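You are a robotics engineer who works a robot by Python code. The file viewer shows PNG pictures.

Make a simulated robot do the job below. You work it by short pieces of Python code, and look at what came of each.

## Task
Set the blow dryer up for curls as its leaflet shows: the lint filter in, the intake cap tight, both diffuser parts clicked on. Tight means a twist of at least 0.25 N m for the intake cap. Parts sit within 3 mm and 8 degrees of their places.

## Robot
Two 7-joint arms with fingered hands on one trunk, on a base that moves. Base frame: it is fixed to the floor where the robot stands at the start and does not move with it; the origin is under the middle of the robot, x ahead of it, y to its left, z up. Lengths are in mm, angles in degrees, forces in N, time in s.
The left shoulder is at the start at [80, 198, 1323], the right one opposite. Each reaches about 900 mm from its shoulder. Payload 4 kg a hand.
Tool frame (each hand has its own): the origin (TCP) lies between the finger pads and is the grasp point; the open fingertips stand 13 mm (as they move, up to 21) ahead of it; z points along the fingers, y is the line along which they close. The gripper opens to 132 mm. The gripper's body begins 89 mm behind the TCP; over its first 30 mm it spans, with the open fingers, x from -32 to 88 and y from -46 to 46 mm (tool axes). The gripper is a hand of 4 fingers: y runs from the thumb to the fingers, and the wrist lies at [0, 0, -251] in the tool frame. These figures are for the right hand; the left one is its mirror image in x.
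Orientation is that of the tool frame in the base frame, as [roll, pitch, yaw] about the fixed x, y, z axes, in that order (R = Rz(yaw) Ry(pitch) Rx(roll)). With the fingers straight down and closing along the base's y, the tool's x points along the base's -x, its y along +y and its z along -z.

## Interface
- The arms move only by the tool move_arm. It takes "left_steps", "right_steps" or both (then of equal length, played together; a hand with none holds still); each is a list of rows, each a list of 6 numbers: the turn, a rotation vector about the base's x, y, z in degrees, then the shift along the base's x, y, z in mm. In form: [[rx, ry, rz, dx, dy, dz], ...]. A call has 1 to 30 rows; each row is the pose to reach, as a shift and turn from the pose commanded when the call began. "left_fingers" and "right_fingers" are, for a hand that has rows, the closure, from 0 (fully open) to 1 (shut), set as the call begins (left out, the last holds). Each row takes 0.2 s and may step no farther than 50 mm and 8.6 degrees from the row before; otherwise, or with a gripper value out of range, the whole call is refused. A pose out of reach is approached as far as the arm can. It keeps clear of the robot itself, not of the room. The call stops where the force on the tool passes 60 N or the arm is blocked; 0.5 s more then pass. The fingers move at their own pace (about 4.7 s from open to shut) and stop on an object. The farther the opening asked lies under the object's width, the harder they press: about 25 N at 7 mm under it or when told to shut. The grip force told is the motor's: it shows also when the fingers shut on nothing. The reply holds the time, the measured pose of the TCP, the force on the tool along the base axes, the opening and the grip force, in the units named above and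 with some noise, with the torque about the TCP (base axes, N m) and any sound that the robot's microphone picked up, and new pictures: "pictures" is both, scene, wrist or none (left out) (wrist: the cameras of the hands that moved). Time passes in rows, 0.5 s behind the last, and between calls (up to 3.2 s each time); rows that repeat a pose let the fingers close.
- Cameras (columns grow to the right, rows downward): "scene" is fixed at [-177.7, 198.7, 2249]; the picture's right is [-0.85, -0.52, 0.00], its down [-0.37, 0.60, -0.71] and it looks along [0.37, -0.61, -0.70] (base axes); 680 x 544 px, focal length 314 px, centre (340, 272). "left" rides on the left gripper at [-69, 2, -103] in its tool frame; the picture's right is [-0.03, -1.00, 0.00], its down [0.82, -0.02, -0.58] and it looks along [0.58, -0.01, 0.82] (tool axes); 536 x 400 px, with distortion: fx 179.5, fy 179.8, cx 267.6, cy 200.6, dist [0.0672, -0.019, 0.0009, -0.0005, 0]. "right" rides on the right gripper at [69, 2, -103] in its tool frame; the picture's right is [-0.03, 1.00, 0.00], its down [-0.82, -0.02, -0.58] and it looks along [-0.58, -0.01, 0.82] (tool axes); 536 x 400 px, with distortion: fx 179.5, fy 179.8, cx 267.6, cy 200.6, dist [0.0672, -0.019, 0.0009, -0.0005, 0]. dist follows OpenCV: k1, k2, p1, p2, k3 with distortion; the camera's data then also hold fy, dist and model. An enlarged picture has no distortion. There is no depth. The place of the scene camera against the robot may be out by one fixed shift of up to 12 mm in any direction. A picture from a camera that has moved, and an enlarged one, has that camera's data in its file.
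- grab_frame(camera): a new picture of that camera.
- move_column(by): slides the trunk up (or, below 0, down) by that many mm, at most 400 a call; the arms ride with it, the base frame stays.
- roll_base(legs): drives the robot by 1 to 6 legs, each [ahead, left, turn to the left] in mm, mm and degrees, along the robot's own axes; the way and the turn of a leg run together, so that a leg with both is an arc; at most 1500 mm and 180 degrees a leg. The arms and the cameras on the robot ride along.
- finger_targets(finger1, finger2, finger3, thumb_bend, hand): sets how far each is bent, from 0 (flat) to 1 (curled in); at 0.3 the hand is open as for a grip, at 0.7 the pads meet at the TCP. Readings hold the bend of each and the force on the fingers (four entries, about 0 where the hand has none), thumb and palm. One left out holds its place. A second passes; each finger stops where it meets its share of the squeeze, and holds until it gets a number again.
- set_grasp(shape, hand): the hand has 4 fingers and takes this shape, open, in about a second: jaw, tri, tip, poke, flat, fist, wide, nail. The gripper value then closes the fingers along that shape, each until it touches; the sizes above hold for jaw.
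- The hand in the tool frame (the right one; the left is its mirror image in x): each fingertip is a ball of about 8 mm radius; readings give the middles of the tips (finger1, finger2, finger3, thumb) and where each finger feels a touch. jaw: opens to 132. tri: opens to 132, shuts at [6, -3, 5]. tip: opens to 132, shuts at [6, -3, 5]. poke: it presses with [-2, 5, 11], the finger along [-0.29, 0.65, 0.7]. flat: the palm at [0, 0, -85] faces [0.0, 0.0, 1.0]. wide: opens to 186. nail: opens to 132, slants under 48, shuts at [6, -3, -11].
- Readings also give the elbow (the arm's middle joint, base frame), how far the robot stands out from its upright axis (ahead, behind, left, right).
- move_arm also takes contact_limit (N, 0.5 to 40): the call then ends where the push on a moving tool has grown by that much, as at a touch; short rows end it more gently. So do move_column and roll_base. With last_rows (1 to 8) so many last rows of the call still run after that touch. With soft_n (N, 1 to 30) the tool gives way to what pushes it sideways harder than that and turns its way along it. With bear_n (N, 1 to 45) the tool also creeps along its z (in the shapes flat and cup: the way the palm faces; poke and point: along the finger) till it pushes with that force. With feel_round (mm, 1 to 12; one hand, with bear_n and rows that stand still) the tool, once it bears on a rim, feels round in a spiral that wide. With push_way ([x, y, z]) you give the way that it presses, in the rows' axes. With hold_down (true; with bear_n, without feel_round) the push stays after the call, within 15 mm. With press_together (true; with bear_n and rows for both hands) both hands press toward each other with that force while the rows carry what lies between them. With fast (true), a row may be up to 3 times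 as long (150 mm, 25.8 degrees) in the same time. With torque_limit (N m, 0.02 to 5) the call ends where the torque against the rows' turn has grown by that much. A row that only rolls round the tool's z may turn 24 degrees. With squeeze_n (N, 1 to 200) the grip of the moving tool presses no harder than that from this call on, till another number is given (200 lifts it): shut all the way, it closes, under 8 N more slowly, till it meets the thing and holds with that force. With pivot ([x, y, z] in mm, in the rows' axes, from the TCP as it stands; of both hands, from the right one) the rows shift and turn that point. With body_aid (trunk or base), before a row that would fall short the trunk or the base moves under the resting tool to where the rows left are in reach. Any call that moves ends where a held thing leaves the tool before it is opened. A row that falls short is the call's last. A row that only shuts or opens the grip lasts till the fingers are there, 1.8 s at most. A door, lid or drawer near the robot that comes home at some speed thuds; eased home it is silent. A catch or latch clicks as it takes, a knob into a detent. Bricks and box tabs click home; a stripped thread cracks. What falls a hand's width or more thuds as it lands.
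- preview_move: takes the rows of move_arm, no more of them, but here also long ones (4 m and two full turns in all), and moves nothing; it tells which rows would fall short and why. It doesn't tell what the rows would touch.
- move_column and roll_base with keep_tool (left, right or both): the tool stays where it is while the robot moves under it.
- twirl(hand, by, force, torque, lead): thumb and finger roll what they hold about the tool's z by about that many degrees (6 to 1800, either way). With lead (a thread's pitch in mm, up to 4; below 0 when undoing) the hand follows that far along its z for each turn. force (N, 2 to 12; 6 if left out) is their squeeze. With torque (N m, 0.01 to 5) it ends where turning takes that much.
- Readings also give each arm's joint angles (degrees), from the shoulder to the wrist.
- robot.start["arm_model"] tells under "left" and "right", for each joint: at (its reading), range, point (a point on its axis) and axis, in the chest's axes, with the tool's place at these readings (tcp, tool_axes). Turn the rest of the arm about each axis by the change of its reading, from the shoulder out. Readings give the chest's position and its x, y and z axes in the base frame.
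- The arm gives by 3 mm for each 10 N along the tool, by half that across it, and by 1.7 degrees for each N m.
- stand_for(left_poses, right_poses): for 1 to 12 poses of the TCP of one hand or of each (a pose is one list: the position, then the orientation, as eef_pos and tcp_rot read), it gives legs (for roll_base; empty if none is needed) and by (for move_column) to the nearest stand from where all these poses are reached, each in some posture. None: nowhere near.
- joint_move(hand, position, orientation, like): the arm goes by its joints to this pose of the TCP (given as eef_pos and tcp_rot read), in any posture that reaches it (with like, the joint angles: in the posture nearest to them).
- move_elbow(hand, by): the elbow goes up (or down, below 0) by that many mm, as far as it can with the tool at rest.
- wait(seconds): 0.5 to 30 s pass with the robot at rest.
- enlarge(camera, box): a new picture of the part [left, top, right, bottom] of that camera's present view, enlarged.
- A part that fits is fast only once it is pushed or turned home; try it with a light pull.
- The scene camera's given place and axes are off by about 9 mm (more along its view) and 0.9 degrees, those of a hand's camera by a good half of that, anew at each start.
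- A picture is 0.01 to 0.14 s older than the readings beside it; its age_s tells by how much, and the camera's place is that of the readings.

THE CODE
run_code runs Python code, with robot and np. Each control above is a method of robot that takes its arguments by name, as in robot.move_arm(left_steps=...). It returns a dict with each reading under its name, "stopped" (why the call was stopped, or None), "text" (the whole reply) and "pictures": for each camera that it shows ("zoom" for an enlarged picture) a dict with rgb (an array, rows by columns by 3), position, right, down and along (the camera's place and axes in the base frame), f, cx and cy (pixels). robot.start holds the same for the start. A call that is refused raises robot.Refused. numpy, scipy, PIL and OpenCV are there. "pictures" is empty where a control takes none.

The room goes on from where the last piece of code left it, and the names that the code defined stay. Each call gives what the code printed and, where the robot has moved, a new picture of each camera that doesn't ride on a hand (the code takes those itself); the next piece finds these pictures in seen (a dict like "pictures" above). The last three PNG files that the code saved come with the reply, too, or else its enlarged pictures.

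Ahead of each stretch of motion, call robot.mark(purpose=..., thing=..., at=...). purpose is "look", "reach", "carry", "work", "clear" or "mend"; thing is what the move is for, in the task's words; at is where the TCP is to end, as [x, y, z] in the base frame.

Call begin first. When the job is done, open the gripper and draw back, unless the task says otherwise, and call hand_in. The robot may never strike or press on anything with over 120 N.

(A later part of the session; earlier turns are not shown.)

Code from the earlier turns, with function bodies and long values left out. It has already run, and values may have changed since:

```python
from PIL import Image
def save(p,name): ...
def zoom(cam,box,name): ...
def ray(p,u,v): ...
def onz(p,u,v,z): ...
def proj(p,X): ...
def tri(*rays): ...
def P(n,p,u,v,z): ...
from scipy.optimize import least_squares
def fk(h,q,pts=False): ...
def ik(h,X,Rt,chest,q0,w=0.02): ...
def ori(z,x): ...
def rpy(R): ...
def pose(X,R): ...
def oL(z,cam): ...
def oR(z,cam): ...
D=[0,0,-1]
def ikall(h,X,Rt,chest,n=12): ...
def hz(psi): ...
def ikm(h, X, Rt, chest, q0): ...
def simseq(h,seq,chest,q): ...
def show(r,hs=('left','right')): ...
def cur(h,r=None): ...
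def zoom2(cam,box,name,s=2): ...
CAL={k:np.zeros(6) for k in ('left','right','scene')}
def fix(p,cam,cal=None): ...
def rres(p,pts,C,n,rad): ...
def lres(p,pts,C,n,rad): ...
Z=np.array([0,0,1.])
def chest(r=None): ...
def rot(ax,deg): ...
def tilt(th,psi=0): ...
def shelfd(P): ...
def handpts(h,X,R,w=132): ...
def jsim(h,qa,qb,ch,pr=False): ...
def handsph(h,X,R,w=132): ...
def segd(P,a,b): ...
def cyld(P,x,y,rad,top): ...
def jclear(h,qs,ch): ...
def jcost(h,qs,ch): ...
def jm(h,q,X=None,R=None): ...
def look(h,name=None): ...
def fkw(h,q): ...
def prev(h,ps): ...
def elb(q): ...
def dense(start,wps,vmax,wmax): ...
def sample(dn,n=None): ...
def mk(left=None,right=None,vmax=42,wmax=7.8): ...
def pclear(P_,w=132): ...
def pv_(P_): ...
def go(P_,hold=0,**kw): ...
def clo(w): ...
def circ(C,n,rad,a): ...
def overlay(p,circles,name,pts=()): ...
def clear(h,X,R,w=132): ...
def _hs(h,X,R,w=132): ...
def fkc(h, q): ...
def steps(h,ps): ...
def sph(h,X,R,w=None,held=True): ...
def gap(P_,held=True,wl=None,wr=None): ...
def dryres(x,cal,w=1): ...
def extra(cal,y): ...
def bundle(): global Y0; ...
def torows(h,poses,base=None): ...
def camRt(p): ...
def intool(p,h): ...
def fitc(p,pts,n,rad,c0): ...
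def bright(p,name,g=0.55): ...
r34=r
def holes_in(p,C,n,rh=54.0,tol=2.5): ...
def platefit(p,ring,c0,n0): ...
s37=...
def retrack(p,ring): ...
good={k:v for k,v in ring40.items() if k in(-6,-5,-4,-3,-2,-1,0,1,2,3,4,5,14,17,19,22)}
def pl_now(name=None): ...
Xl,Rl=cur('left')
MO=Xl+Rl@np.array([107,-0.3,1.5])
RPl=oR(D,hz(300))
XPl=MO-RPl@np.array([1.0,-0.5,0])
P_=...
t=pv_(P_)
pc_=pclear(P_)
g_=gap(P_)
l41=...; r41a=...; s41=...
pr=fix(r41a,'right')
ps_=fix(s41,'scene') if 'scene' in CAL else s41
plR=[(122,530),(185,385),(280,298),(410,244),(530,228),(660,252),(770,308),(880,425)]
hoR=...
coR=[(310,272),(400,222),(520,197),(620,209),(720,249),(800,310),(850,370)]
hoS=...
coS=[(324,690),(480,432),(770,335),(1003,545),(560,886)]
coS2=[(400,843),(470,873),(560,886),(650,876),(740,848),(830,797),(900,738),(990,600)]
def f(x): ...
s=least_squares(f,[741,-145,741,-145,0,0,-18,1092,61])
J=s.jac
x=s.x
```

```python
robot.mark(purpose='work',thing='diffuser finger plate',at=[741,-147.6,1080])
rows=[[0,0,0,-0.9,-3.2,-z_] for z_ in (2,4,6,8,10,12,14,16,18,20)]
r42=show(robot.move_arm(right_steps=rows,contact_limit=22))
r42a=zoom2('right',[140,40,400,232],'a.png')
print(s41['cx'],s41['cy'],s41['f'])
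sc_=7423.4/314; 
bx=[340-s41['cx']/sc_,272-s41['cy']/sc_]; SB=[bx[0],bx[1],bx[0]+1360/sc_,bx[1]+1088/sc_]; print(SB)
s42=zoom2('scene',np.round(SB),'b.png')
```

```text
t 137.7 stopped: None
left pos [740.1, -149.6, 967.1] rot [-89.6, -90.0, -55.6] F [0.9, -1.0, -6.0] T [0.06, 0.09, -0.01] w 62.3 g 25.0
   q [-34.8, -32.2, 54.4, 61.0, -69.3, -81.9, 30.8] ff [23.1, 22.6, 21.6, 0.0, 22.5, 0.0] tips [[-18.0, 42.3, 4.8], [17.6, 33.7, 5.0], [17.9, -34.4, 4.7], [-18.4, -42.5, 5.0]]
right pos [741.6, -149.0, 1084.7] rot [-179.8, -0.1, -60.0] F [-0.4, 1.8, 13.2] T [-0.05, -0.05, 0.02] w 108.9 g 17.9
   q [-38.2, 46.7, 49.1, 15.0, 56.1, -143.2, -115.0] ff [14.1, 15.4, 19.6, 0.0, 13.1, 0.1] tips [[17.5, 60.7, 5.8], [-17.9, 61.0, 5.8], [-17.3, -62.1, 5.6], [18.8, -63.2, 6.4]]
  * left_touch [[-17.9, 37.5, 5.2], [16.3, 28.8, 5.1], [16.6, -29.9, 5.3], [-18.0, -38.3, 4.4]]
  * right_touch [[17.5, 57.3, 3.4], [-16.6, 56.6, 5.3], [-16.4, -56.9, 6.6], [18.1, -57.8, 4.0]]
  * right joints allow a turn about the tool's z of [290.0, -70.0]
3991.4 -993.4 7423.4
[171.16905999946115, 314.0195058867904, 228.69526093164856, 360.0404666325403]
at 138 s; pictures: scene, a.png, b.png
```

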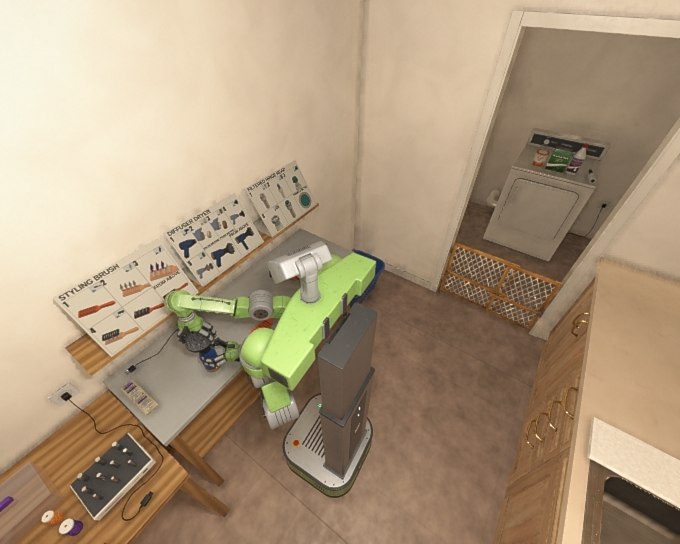

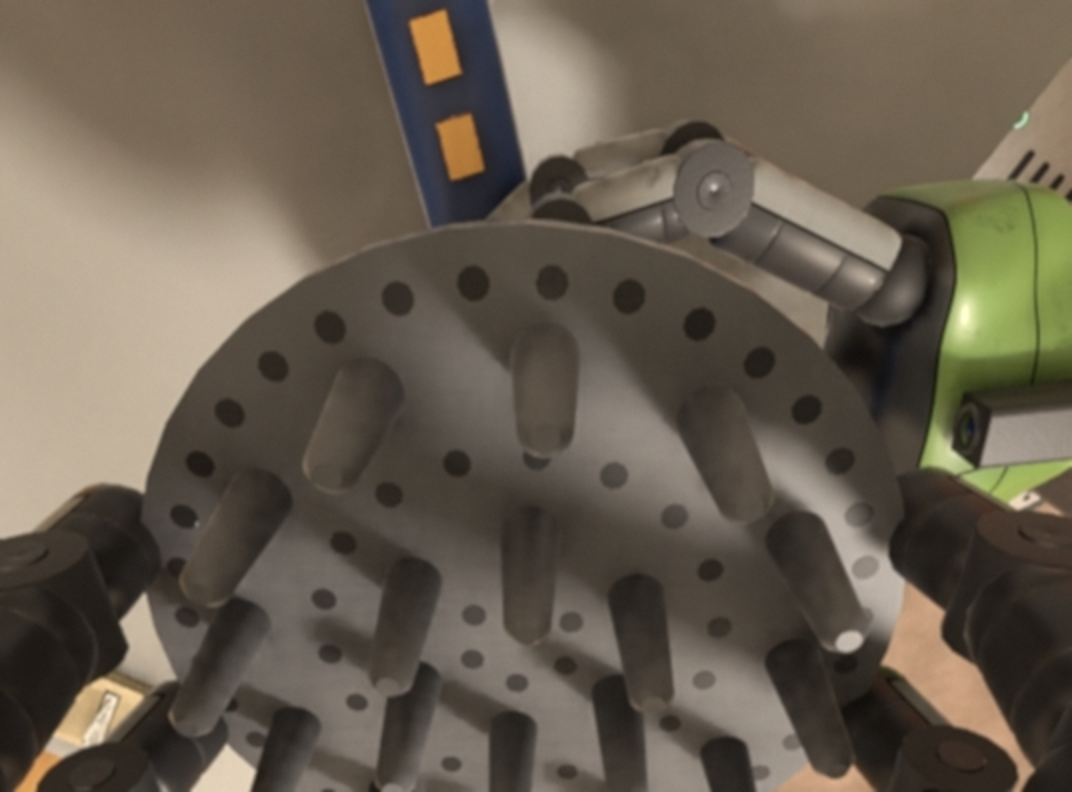

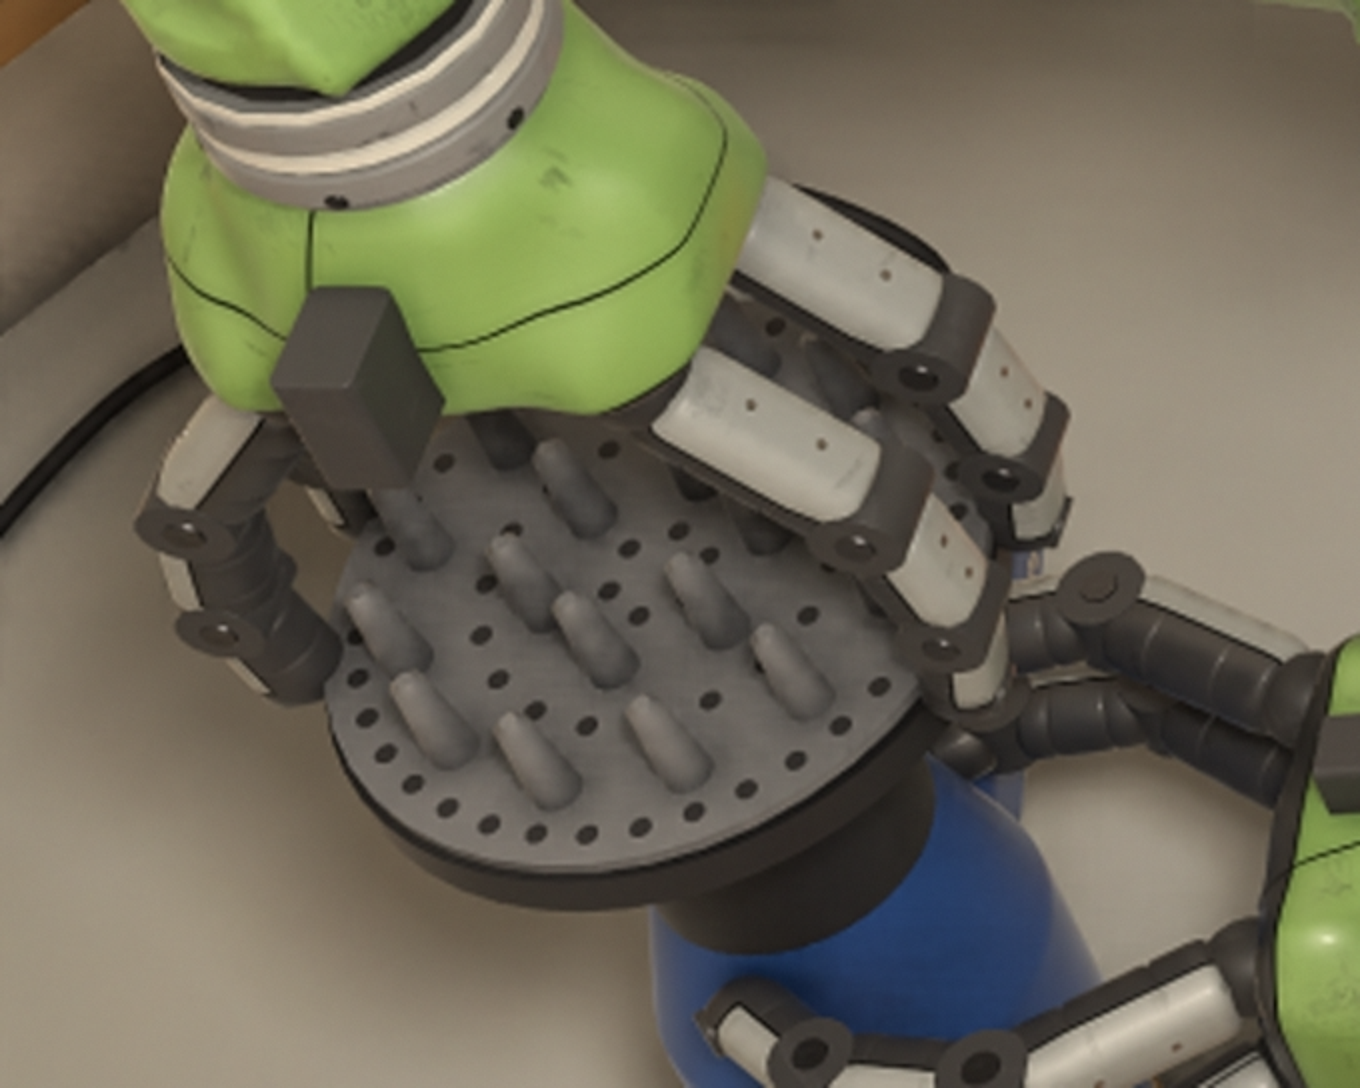

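```python
print(r42['text'][:1500])
p2_=fix(s42,'scene')
ho2=[(357,679),(366,718),(385,753),(412,784),(447,808),(489,824),(537,833),(587,834),(640,827),(694,812),(746,789),(795,761),(840,725),(879,686),(444,463),(384,546),(774,327),(958,512)]
cS=np.r_[x[2:4],1092]+x[4:7]
s=least_squares(lambda c:rres(p2_,ho2,np.r_[cS[:2],c[0]],Z,54.1),[1080]); print('top face above mouth if centred',s.x[0]-cS[2],np.round(s.fun,1))
z_=zoom2('scene',[182,336,214,358],None); bright(z_,'a.png')
l42=look('left'); bright(l42,'b.png')
```

```text
t: 137.7
left_eef_pos: [740.1, -149.6, 967.1]
left_tcp_rot: [-89.6, -90.0, -55.6]
left_ft_force: [0.9, -1.0, -6.0]
left_torque: [0.06, 0.09, -0.01]
left_gripper_width: 62.3
left_grasp_force: 25.0
left_shape: jaw
left_bend: [0.5, 0.55, 0.54, 0.49]
left_finger forces: [23.1, 22.6, 21.6, 0.0, 22.5, 0.0]
left_fingertips: [[-18.0, 42.3, 4.8], [17.6, 33.7, 5.0], [17.9, -34.4, 4.7], [-18.4, -42.5, 5.0]]
left_touch: [[-17.9, 37.5, 5.2], [16.3, 28.8, 5.1], [16.6, -29.9, 5.3], [-18.0, -38.3, 4.4]]
left_joint angles: [-34.8, -32.2, 54.4, 61.0, -69.3, -81.9, 30.8]
left_elbow: [284.2, -126.3, 1039.9]
right_eef_pos: [741.6, -149.0, 1084.7]
right_tcp_rot: [-179.8, -0.1, -60.0]
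right_ft_force: [-0.4, 1.8, 13.2]
right_torque: [-0.05, -0.05, 0.02]
right_gripper_width: 108.9
right_grasp_force: 17.9
right_shape: jaw
right_bend: [0.38, 0.38, 0.37, 0.37]
right_finger forces: [14.1, 15.4, 19.6, 0.0, 13.1, 0.1]
right_fingertips: [[17.5, 60.7, 5.8], [-17.9, 61.0, 5.8], [-17.3, -62.1, 5.6], [18.8, -63.2, 6.4]]
right_touch: [[17.5, 57.3, 3.4], [-16.6, 56.6, 5.3], [-16.4, -56.9, 6.6], [18.1, -57.8, 4.0]]
right_joint angles: [-38.2, 46.7, 49.1, 15.0, 56.1, -143.2, -115.0]
right_elbow: [504.9, -336.4, 1262.6]
right joints allow a turn about the tool's z of: [290.0, -70.0]
trunk travel left (down, up): [-735.0, 105.0]
robot x, y, heading: [198.9, -316.6, 0.7]
stands out: [620.0, 275.0, 330.0, 292.0]
chest position: [203.6, -317.5, 1324.2]
chest axes: [[1.0, 0.0085, -0.0015], [-0.0085, 1.0, -0.0008], [0.001
top face above mouth if centred 7.2886782414941536 [-1.7 -1.6 -1.6 -1.1 -0.7 -0.4 -0.1  0.2  0.4  0.5  0.4  0.4  0.1  0.1
  0.3 -0.7  2.8  0.7]
at 138 s; pictures: a.png, b.png
```

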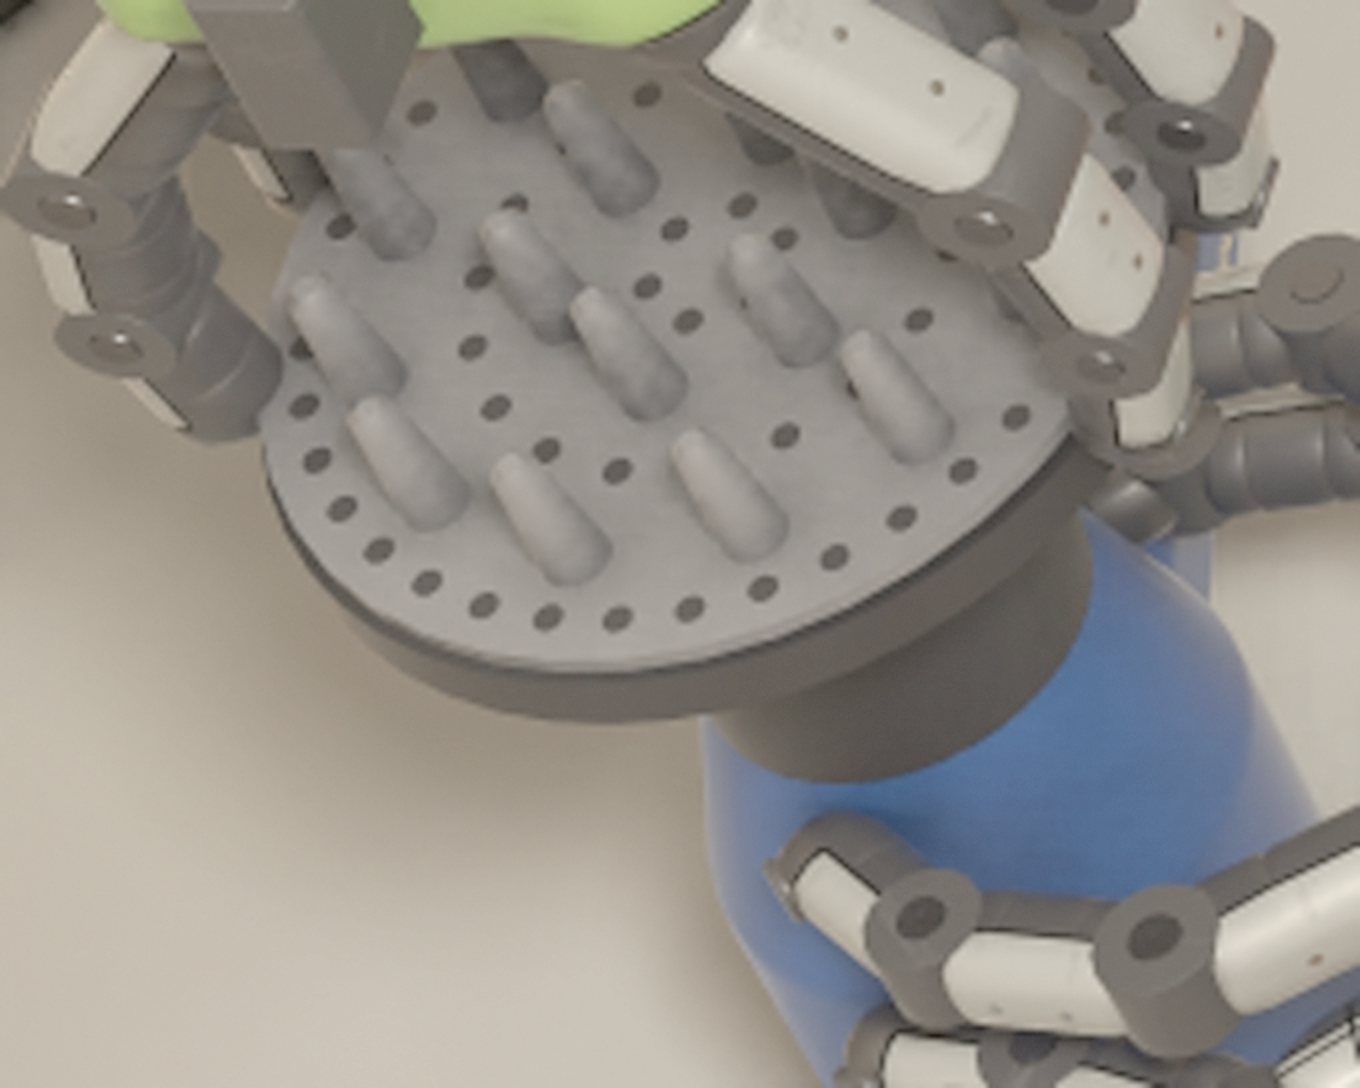

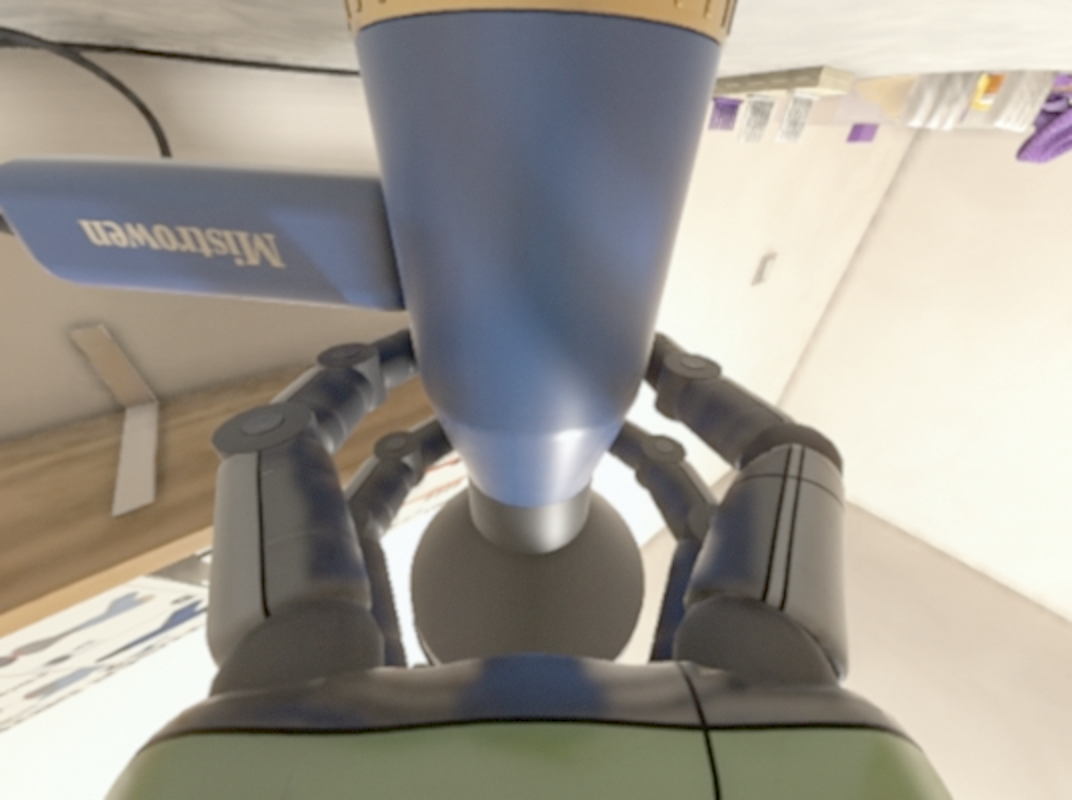

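```python
rows=[[0,0,0,0,0.3,-z_] for z_ in (1.5,3,4.5,6,7.5)]
r43=show(robot.move_arm(right_steps=rows,contact_limit=18))
r43a=zoom2('right',[140,40,400,232],'a.png')
s43=zoom2('scene',[182,336,214,358],None); bright(s43,'b.png')
```

```text
t 139.1 stopped: None
left pos [739.6, -150.1, 968.4] rot [106.7, -89.9, 107.9] F [2.2, 0.0, -8.1] T [0.06, 0.08, -0.04] w 62.3 g 24.6
   q [-34.7, -32.1, 54.4, 60.9, -69.3, -81.7, 30.8] ff [22.9, 22.1, 21.5, 0.0, 22.6, 0.1] tips [[-18.0, 42.3, 4.8], [17.6, 33.7, 5.0], [17.9, -34.4, 4.7], [-18.4, -42.5, 5.0]]
right pos [740.6, -149.8, 1084.2] rot [-179.3, 0.0, -60.0] F [-0.5, 0.6, 23.2] T [0.13, -0.07, 0.04] w 108.2 g 18.4
   q [-38.2, 46.1, 49.2, 15.8, 55.8, -142.7, -115.5] ff [14.9, 15.5, 19.6, 0.1, 13.7, 0.0] tips [[17.5, 60.7, 5.8], [-17.9, 61.0, 5.8], [-17.3, -62.1, 5.6], [19.1, -62.2, 6.3]]
  * left_touch [[-17.4, 37.0, 4.5], [16.8, 29.2, 5.2], [16.8, -30.3, 4.9], [-18.2, -37.8, 4.5]]
  * right_touch [[16.9, 56.8, 3.1], [-16.9, 57.5, 4.8], [-17.2, -57.1, 5.8], [18.0, -57.3, 4.6]]
  * right joints allow a turn about the tool's z of [290.0, -70.0]
at 139 s; pictures: scene, a.png, b.png
```

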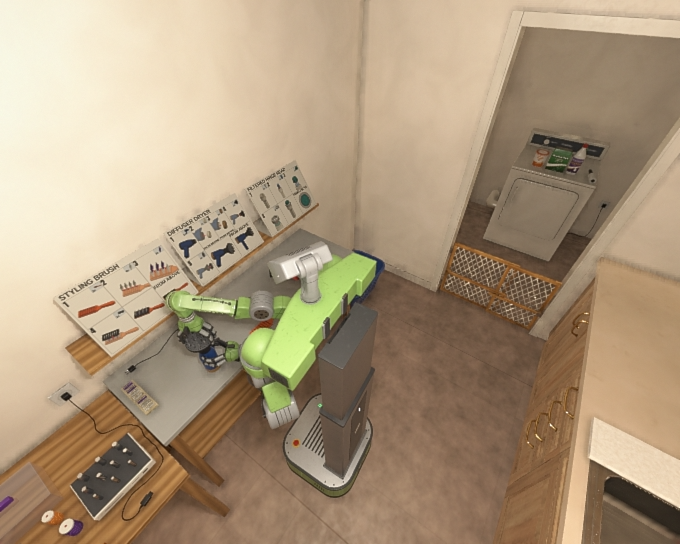

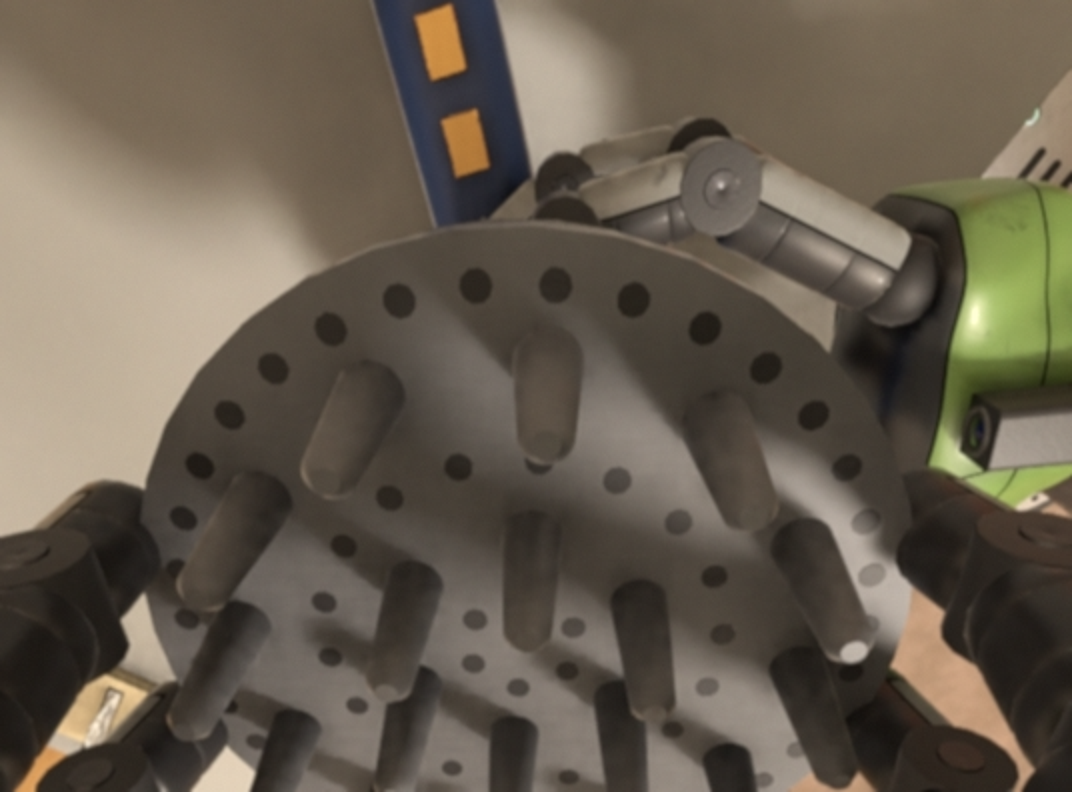

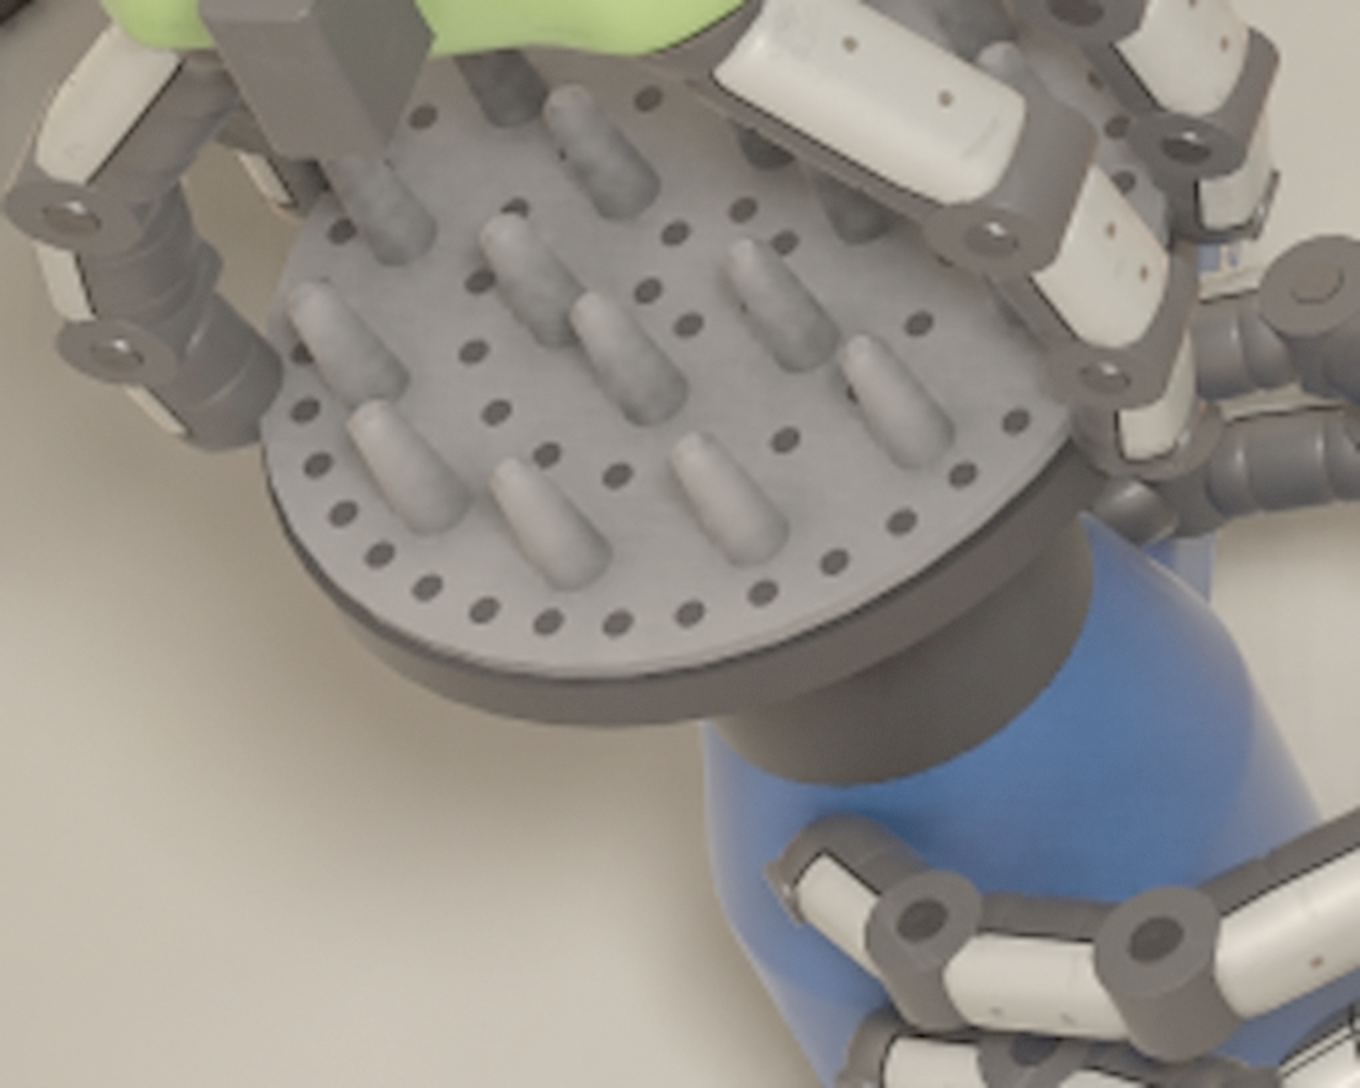

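```python
for nm_,r_ in (('r34',r34),('r42',r42),('r43',r43)):
    print(nm_,r_['stopped'],r_['right_ft_force'],r_['right_eef_pos'],r_['chest position'],{k:r_[k] for k in r_ if 'heard' in k or 'sound' in k})
    print(r_['text'][-300:])
h41={0:(163,548),1:(181,490),2:(214,435),3:(261,384),4:(321,342),5:(392,311),6:(470,295),7:(551,293),8:(631,307),9:(704,336),10:(766,376),11:(816,425),12:(852,480),13:(874,538),-2:(164,659),16:(865,703)}
h42={0:(183,516),1:(200,463),2:(229,412),3:(273,366),4:(329,327),5:(398,298),6:(473,283),7:(552,282),8:(629,296),9:(699,324),10:(759,362),11:(806,409),12:(839,461),13:(859,514),-2:(186,616),16:(845,663)}
h43={0:(183,518),1:(200,465),2:(229,414),3:(273,368),4:(330,329),5:(399,300),6:(476,285),7:(556,285),8:(634,299),9:(705,328),10:(765,367),11:(813,414),12:(847,467),13:(866,521),-2:(186,619),16:(850,670)}
for p_,h_ in ((r41a,h41),(r42a,h42),(r43a,h43)):
    c,n,e=platefit(intool(p_,'right'),h_,[0,0,3],-Z); print(np.round(c,2).tolist(),np.round(n,4).tolist(),round(e,2))
im=Image.fromarray(np.asarray(r43a['rgb']).astype(np.uint8)).crop((100,180,960,620)).resize((1720,880),Image.BICUBIC); a_=(np.asarray(im)/255.)**.6*255; Image.fromarray(a_.astype(np.uint8)).save('a.png')
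l43=zoom2('left',[190,250,340,350],None); bright(l43,'b.png')
```

```text
r34 None [0.7, 0.5, 0.0] [802.7, -458.1, 1000.1] [201.5, -318.9, 1321.9] {'heard': 'snap'}
t the tool's z of: [180.0, -190.0]
trunk travel left (down, up): [-735.0, 105.0]
robot x, y, heading: [198.8, -316.6, 0.7]
stands out: [632.0, 275.0, 275.0, 275.0]
chest position: [201.5, -318.9, 1321.9]
chest axes: [[1.0, 0.0084, -0.0011], [-0.0084, 1.0, 0.0001], [0.0011, -0.0001, 1.0]]
heard: snap
r42 None [-0.4, 1.8, 13.2] [741.6, -149.0, 1084.7] [203.6, -317.5, 1324.2] {}
w a turn about the tool's z of: [290.0, -70.0]
trunk travel left (down, up): [-735.0, 105.0]
robot x, y, heading: [198.9, -316.6, 0.7]
stands out: [620.0, 275.0, 330.0, 292.0]
chest position: [203.6, -317.5, 1324.2]
chest axes: [[1.0, 0.0085, -0.0015], [-0.0085, 1.0, -0.0008], [0.0015, 0.0008, 1.0]]
r43 None [-0.5, 0.6, 23.2] [740.6, -149.8, 1084.2] [202.1, -318.0, 1324.1] {}
w a turn about the tool's z of: [290.0, -70.0]
trunk travel left (down, up): [-735.0, 105.0]
robot x, y, heading: [198.9, -316.6, 0.7]
stands out: [620.0, 275.0, 329.0, 292.0]
chest position: [202.1, -318.0, 1324.1]
chest axes: [[1.0, 0.0085, -0.0006], [-0.0085, 1.0, -0.0005], [0.0006, 0.0005, 1.0]]
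[1.24, -1.01, 3.3] [0.0036, -0.0069, -1.0] 0.03
[1.04, -1.15, 1.22] [-0.0549, -0.0233, -0.9982] 0.04
[1.04, -0.85, -0.16] [-0.0587, -0.0328, -0.9977] 0.04
at 139 s; pictures: a.png, b.png
```

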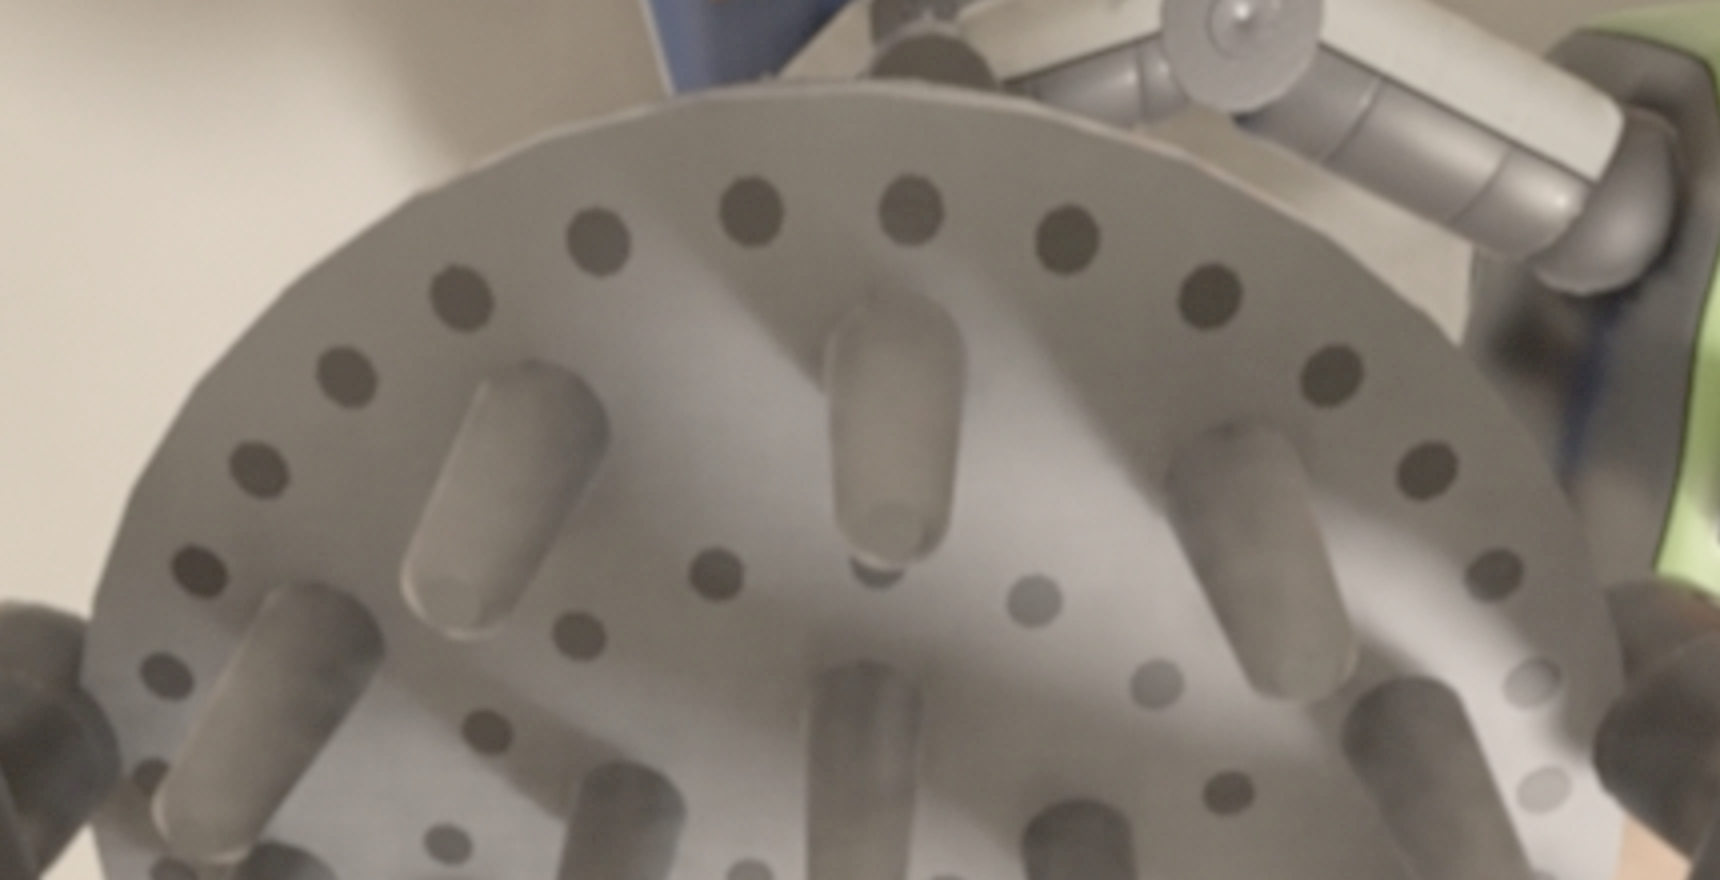

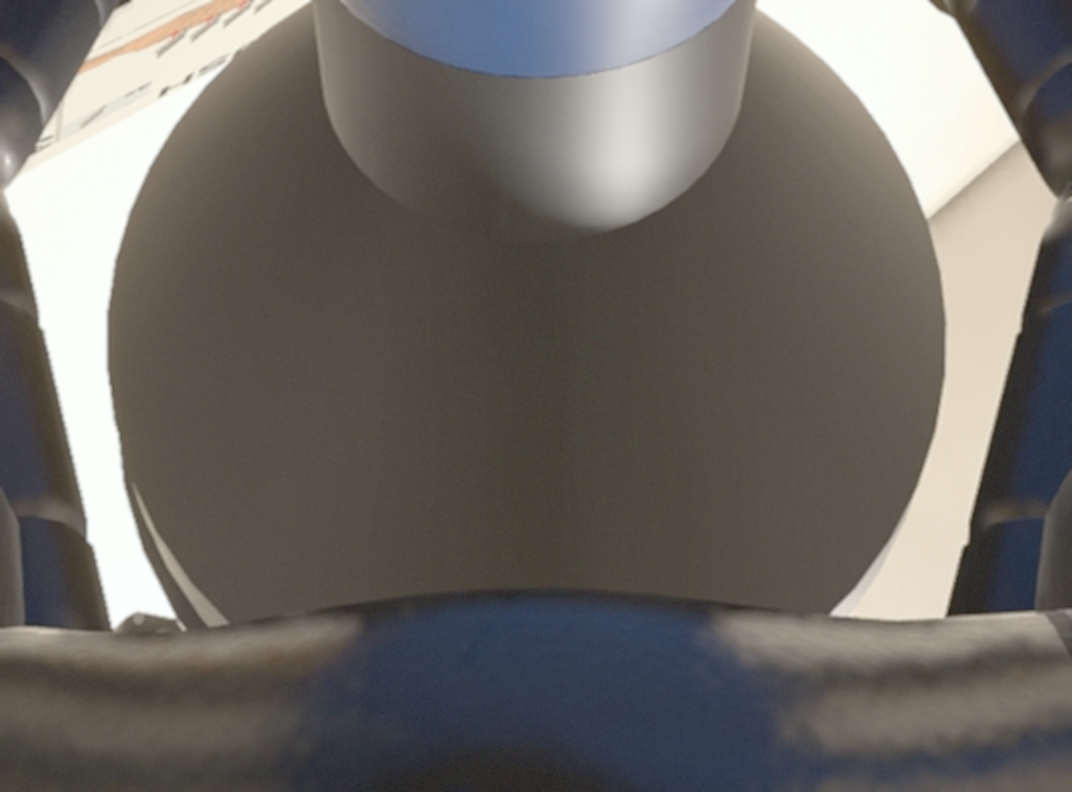

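```python
X_,R__=cur('right'); nW=R__@n; print('normal base',nW)
p3=fix(s43,'scene')
ho3=[(305,410),(317,465),(343,513),(379,554),(428,587),(484,610),(548,622),(618,623),(690,613),(762,593),(833,562),(901,522),(962,475),(1015,421),(342,231),(423,116)]
# cone: top outer edge and lower edge of its band
ctop=[(272,505),(300,560),(350,620),(420,662),(500,685),(600,691),(700,678),(800,645),(900,596),(980,540),(1050,476)]
cbot=[(400,675),(480,710),(600,727),(700,719),(800,690),(900,645),(1000,584),(1070,523)]
def f(x):
    c=np.r_[x[:2],1076]; 
    return np.r_[rres(p3,ctop,c,Z,60),rres(p3,cbot,c-[0,0,x[2]],Z,60)]
s=least_squares(f,[744,-146,8]); print('cone',s.x,np.round(s.fun,1)); cC=np.r_[s.x[:2],1076]
print('cone earlier',cS)
for cc in (cC,cS):
  for h_ in (5,6,7,8):
    s=least_squares(lambda c:rres(p3,ho3,np.r_[c,cc[2]+h_],nW,54.1),[744,-146]); print(h_,np.round(s.x-cc[:2],2).tolist(),np.round(np.std(s.fun),2))
overlay(p3,[(cC,Z,60),(cS,Z,60)],'a.png')
l41b=l41; print(l41['f'],l41['cx'],l43['f'],l43['cx'])
```

```text
normal base [-0.   0.1  1. ]
cone [ 744.  -145.8    9.5] [-0.1 -0.4  0.1  0.2  0.3  0.3  0.3 -0.1 -0.2 -0.3 -0.3 -0.1 -0.1 -0.
  0.1 -0.2 -0.3  0.2  0.4]
cone earlier [ 744.1 -146.  1075.9]
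5 [1.67, -2.23] 0.04
6 [0.9, -1.98] 0.05
7 [0.12, -1.74] 0.07
8 [-0.66, -1.49] 0.08
5 [1.66, -2.09] 0.04
6 [0.89, -1.84] 0.05
7 [0.11, -1.59] 0.06
8 [-0.66, -1.35] 0.08
1148.4 551.4 1303.2 553.6
at 139 s; pictures: a.png
```

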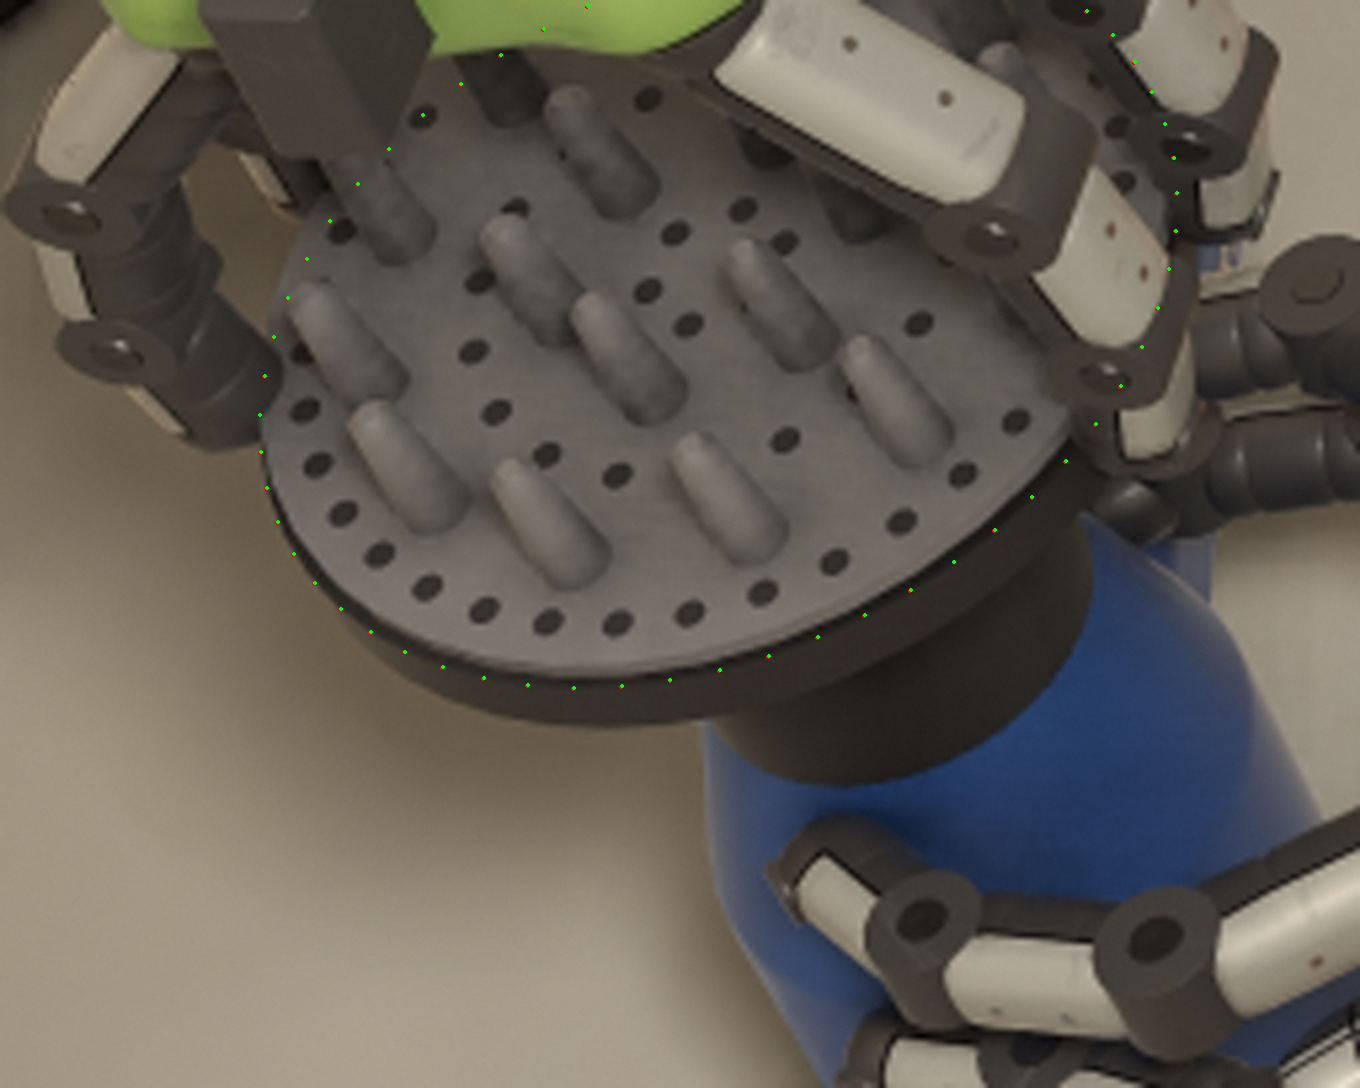

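```python
print(np.round(nW,4).tolist())
rv=np.degrees(np.cross(nW,Z)); print(np.round(rv,2).tolist())
robot.mark(purpose='work',thing='diffuser finger plate',at=[740.3,-147.5,1080])
rows=[list(rv*k_)+[dx,dy,dz] for k_,dx,dy,dz in [(0,-.1,.7,7),(0,-.3,1.8,13.5),(0,-.4,2.3,14.5),(.33,-.4,2.3,13),(.66,-.4,2.3,11),(1,-.4,2.3,9),(1,-.4,2.3,6.5)]]
r44=show(robot.move_arm(right_steps=rows))
r44a=zoom2('right',[140,40,400,232],'a.png')
s44=zoom2('scene',[182,336,214,358],None); bright(s44,'b.png')
```

```text
[-0.0116, 0.0612, 0.9981]
[3.5, 0.66, -0.0]
t 141.0 stopped: None
left pos [739.8, -149.8, 968.5] rot [106.5, -90.0, 108.1] F [0.2, 2.2, -7.3] T [-0.01, 0.1, -0.06] w 62.3 g 25.3
   q [-34.7, -32.4, 54.5, 61.1, -69.3, -81.7, 30.8] ff [22.4, 21.6, 22.2, 0.0, 23.0, 0.0] tips [[-18.0, 42.3, 4.8], [18.1, 33.1, 5.1], [18.6, -34.7, 5.2], [-18.4, -42.5, 5.0]]
right pos [740.5, -148.4, 1084.0] rot [-178.8, 2.9, -60.1] F [-0.2, -2.9, 13.3] T [-0.18, -0.04, 0.03] w 108.0 g 18.0
   q [-37.1, 44.6, 51.1, 15.8, 58.3, -141.9, -116.0] ff [14.9, 16.0, 17.3, 0.1, 14.4, 0.1] tips [[17.5, 60.7, 5.8], [-17.9, 61.0, 5.8], [-17.3, -62.1, 5.6], [19.1, -62.2, 6.3]]
  * left_touch [[-17.5, 37.2, 5.1], [16.7, 29.5, 5.4], [16.9, -29.9, 4.1], [-17.8, -38.2, 5.0]]
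  * right_touch [[17.6, 56.5, 3.2], [-17.7, 56.9, 3.7], [-17.2, -57.2, 5.3], [17.7, -56.7, 6.2]]
  * right joints allow a turn about the tool's z of [290.0, -70.0]
at 141 s; pictures: scene, a.png, b.png
```

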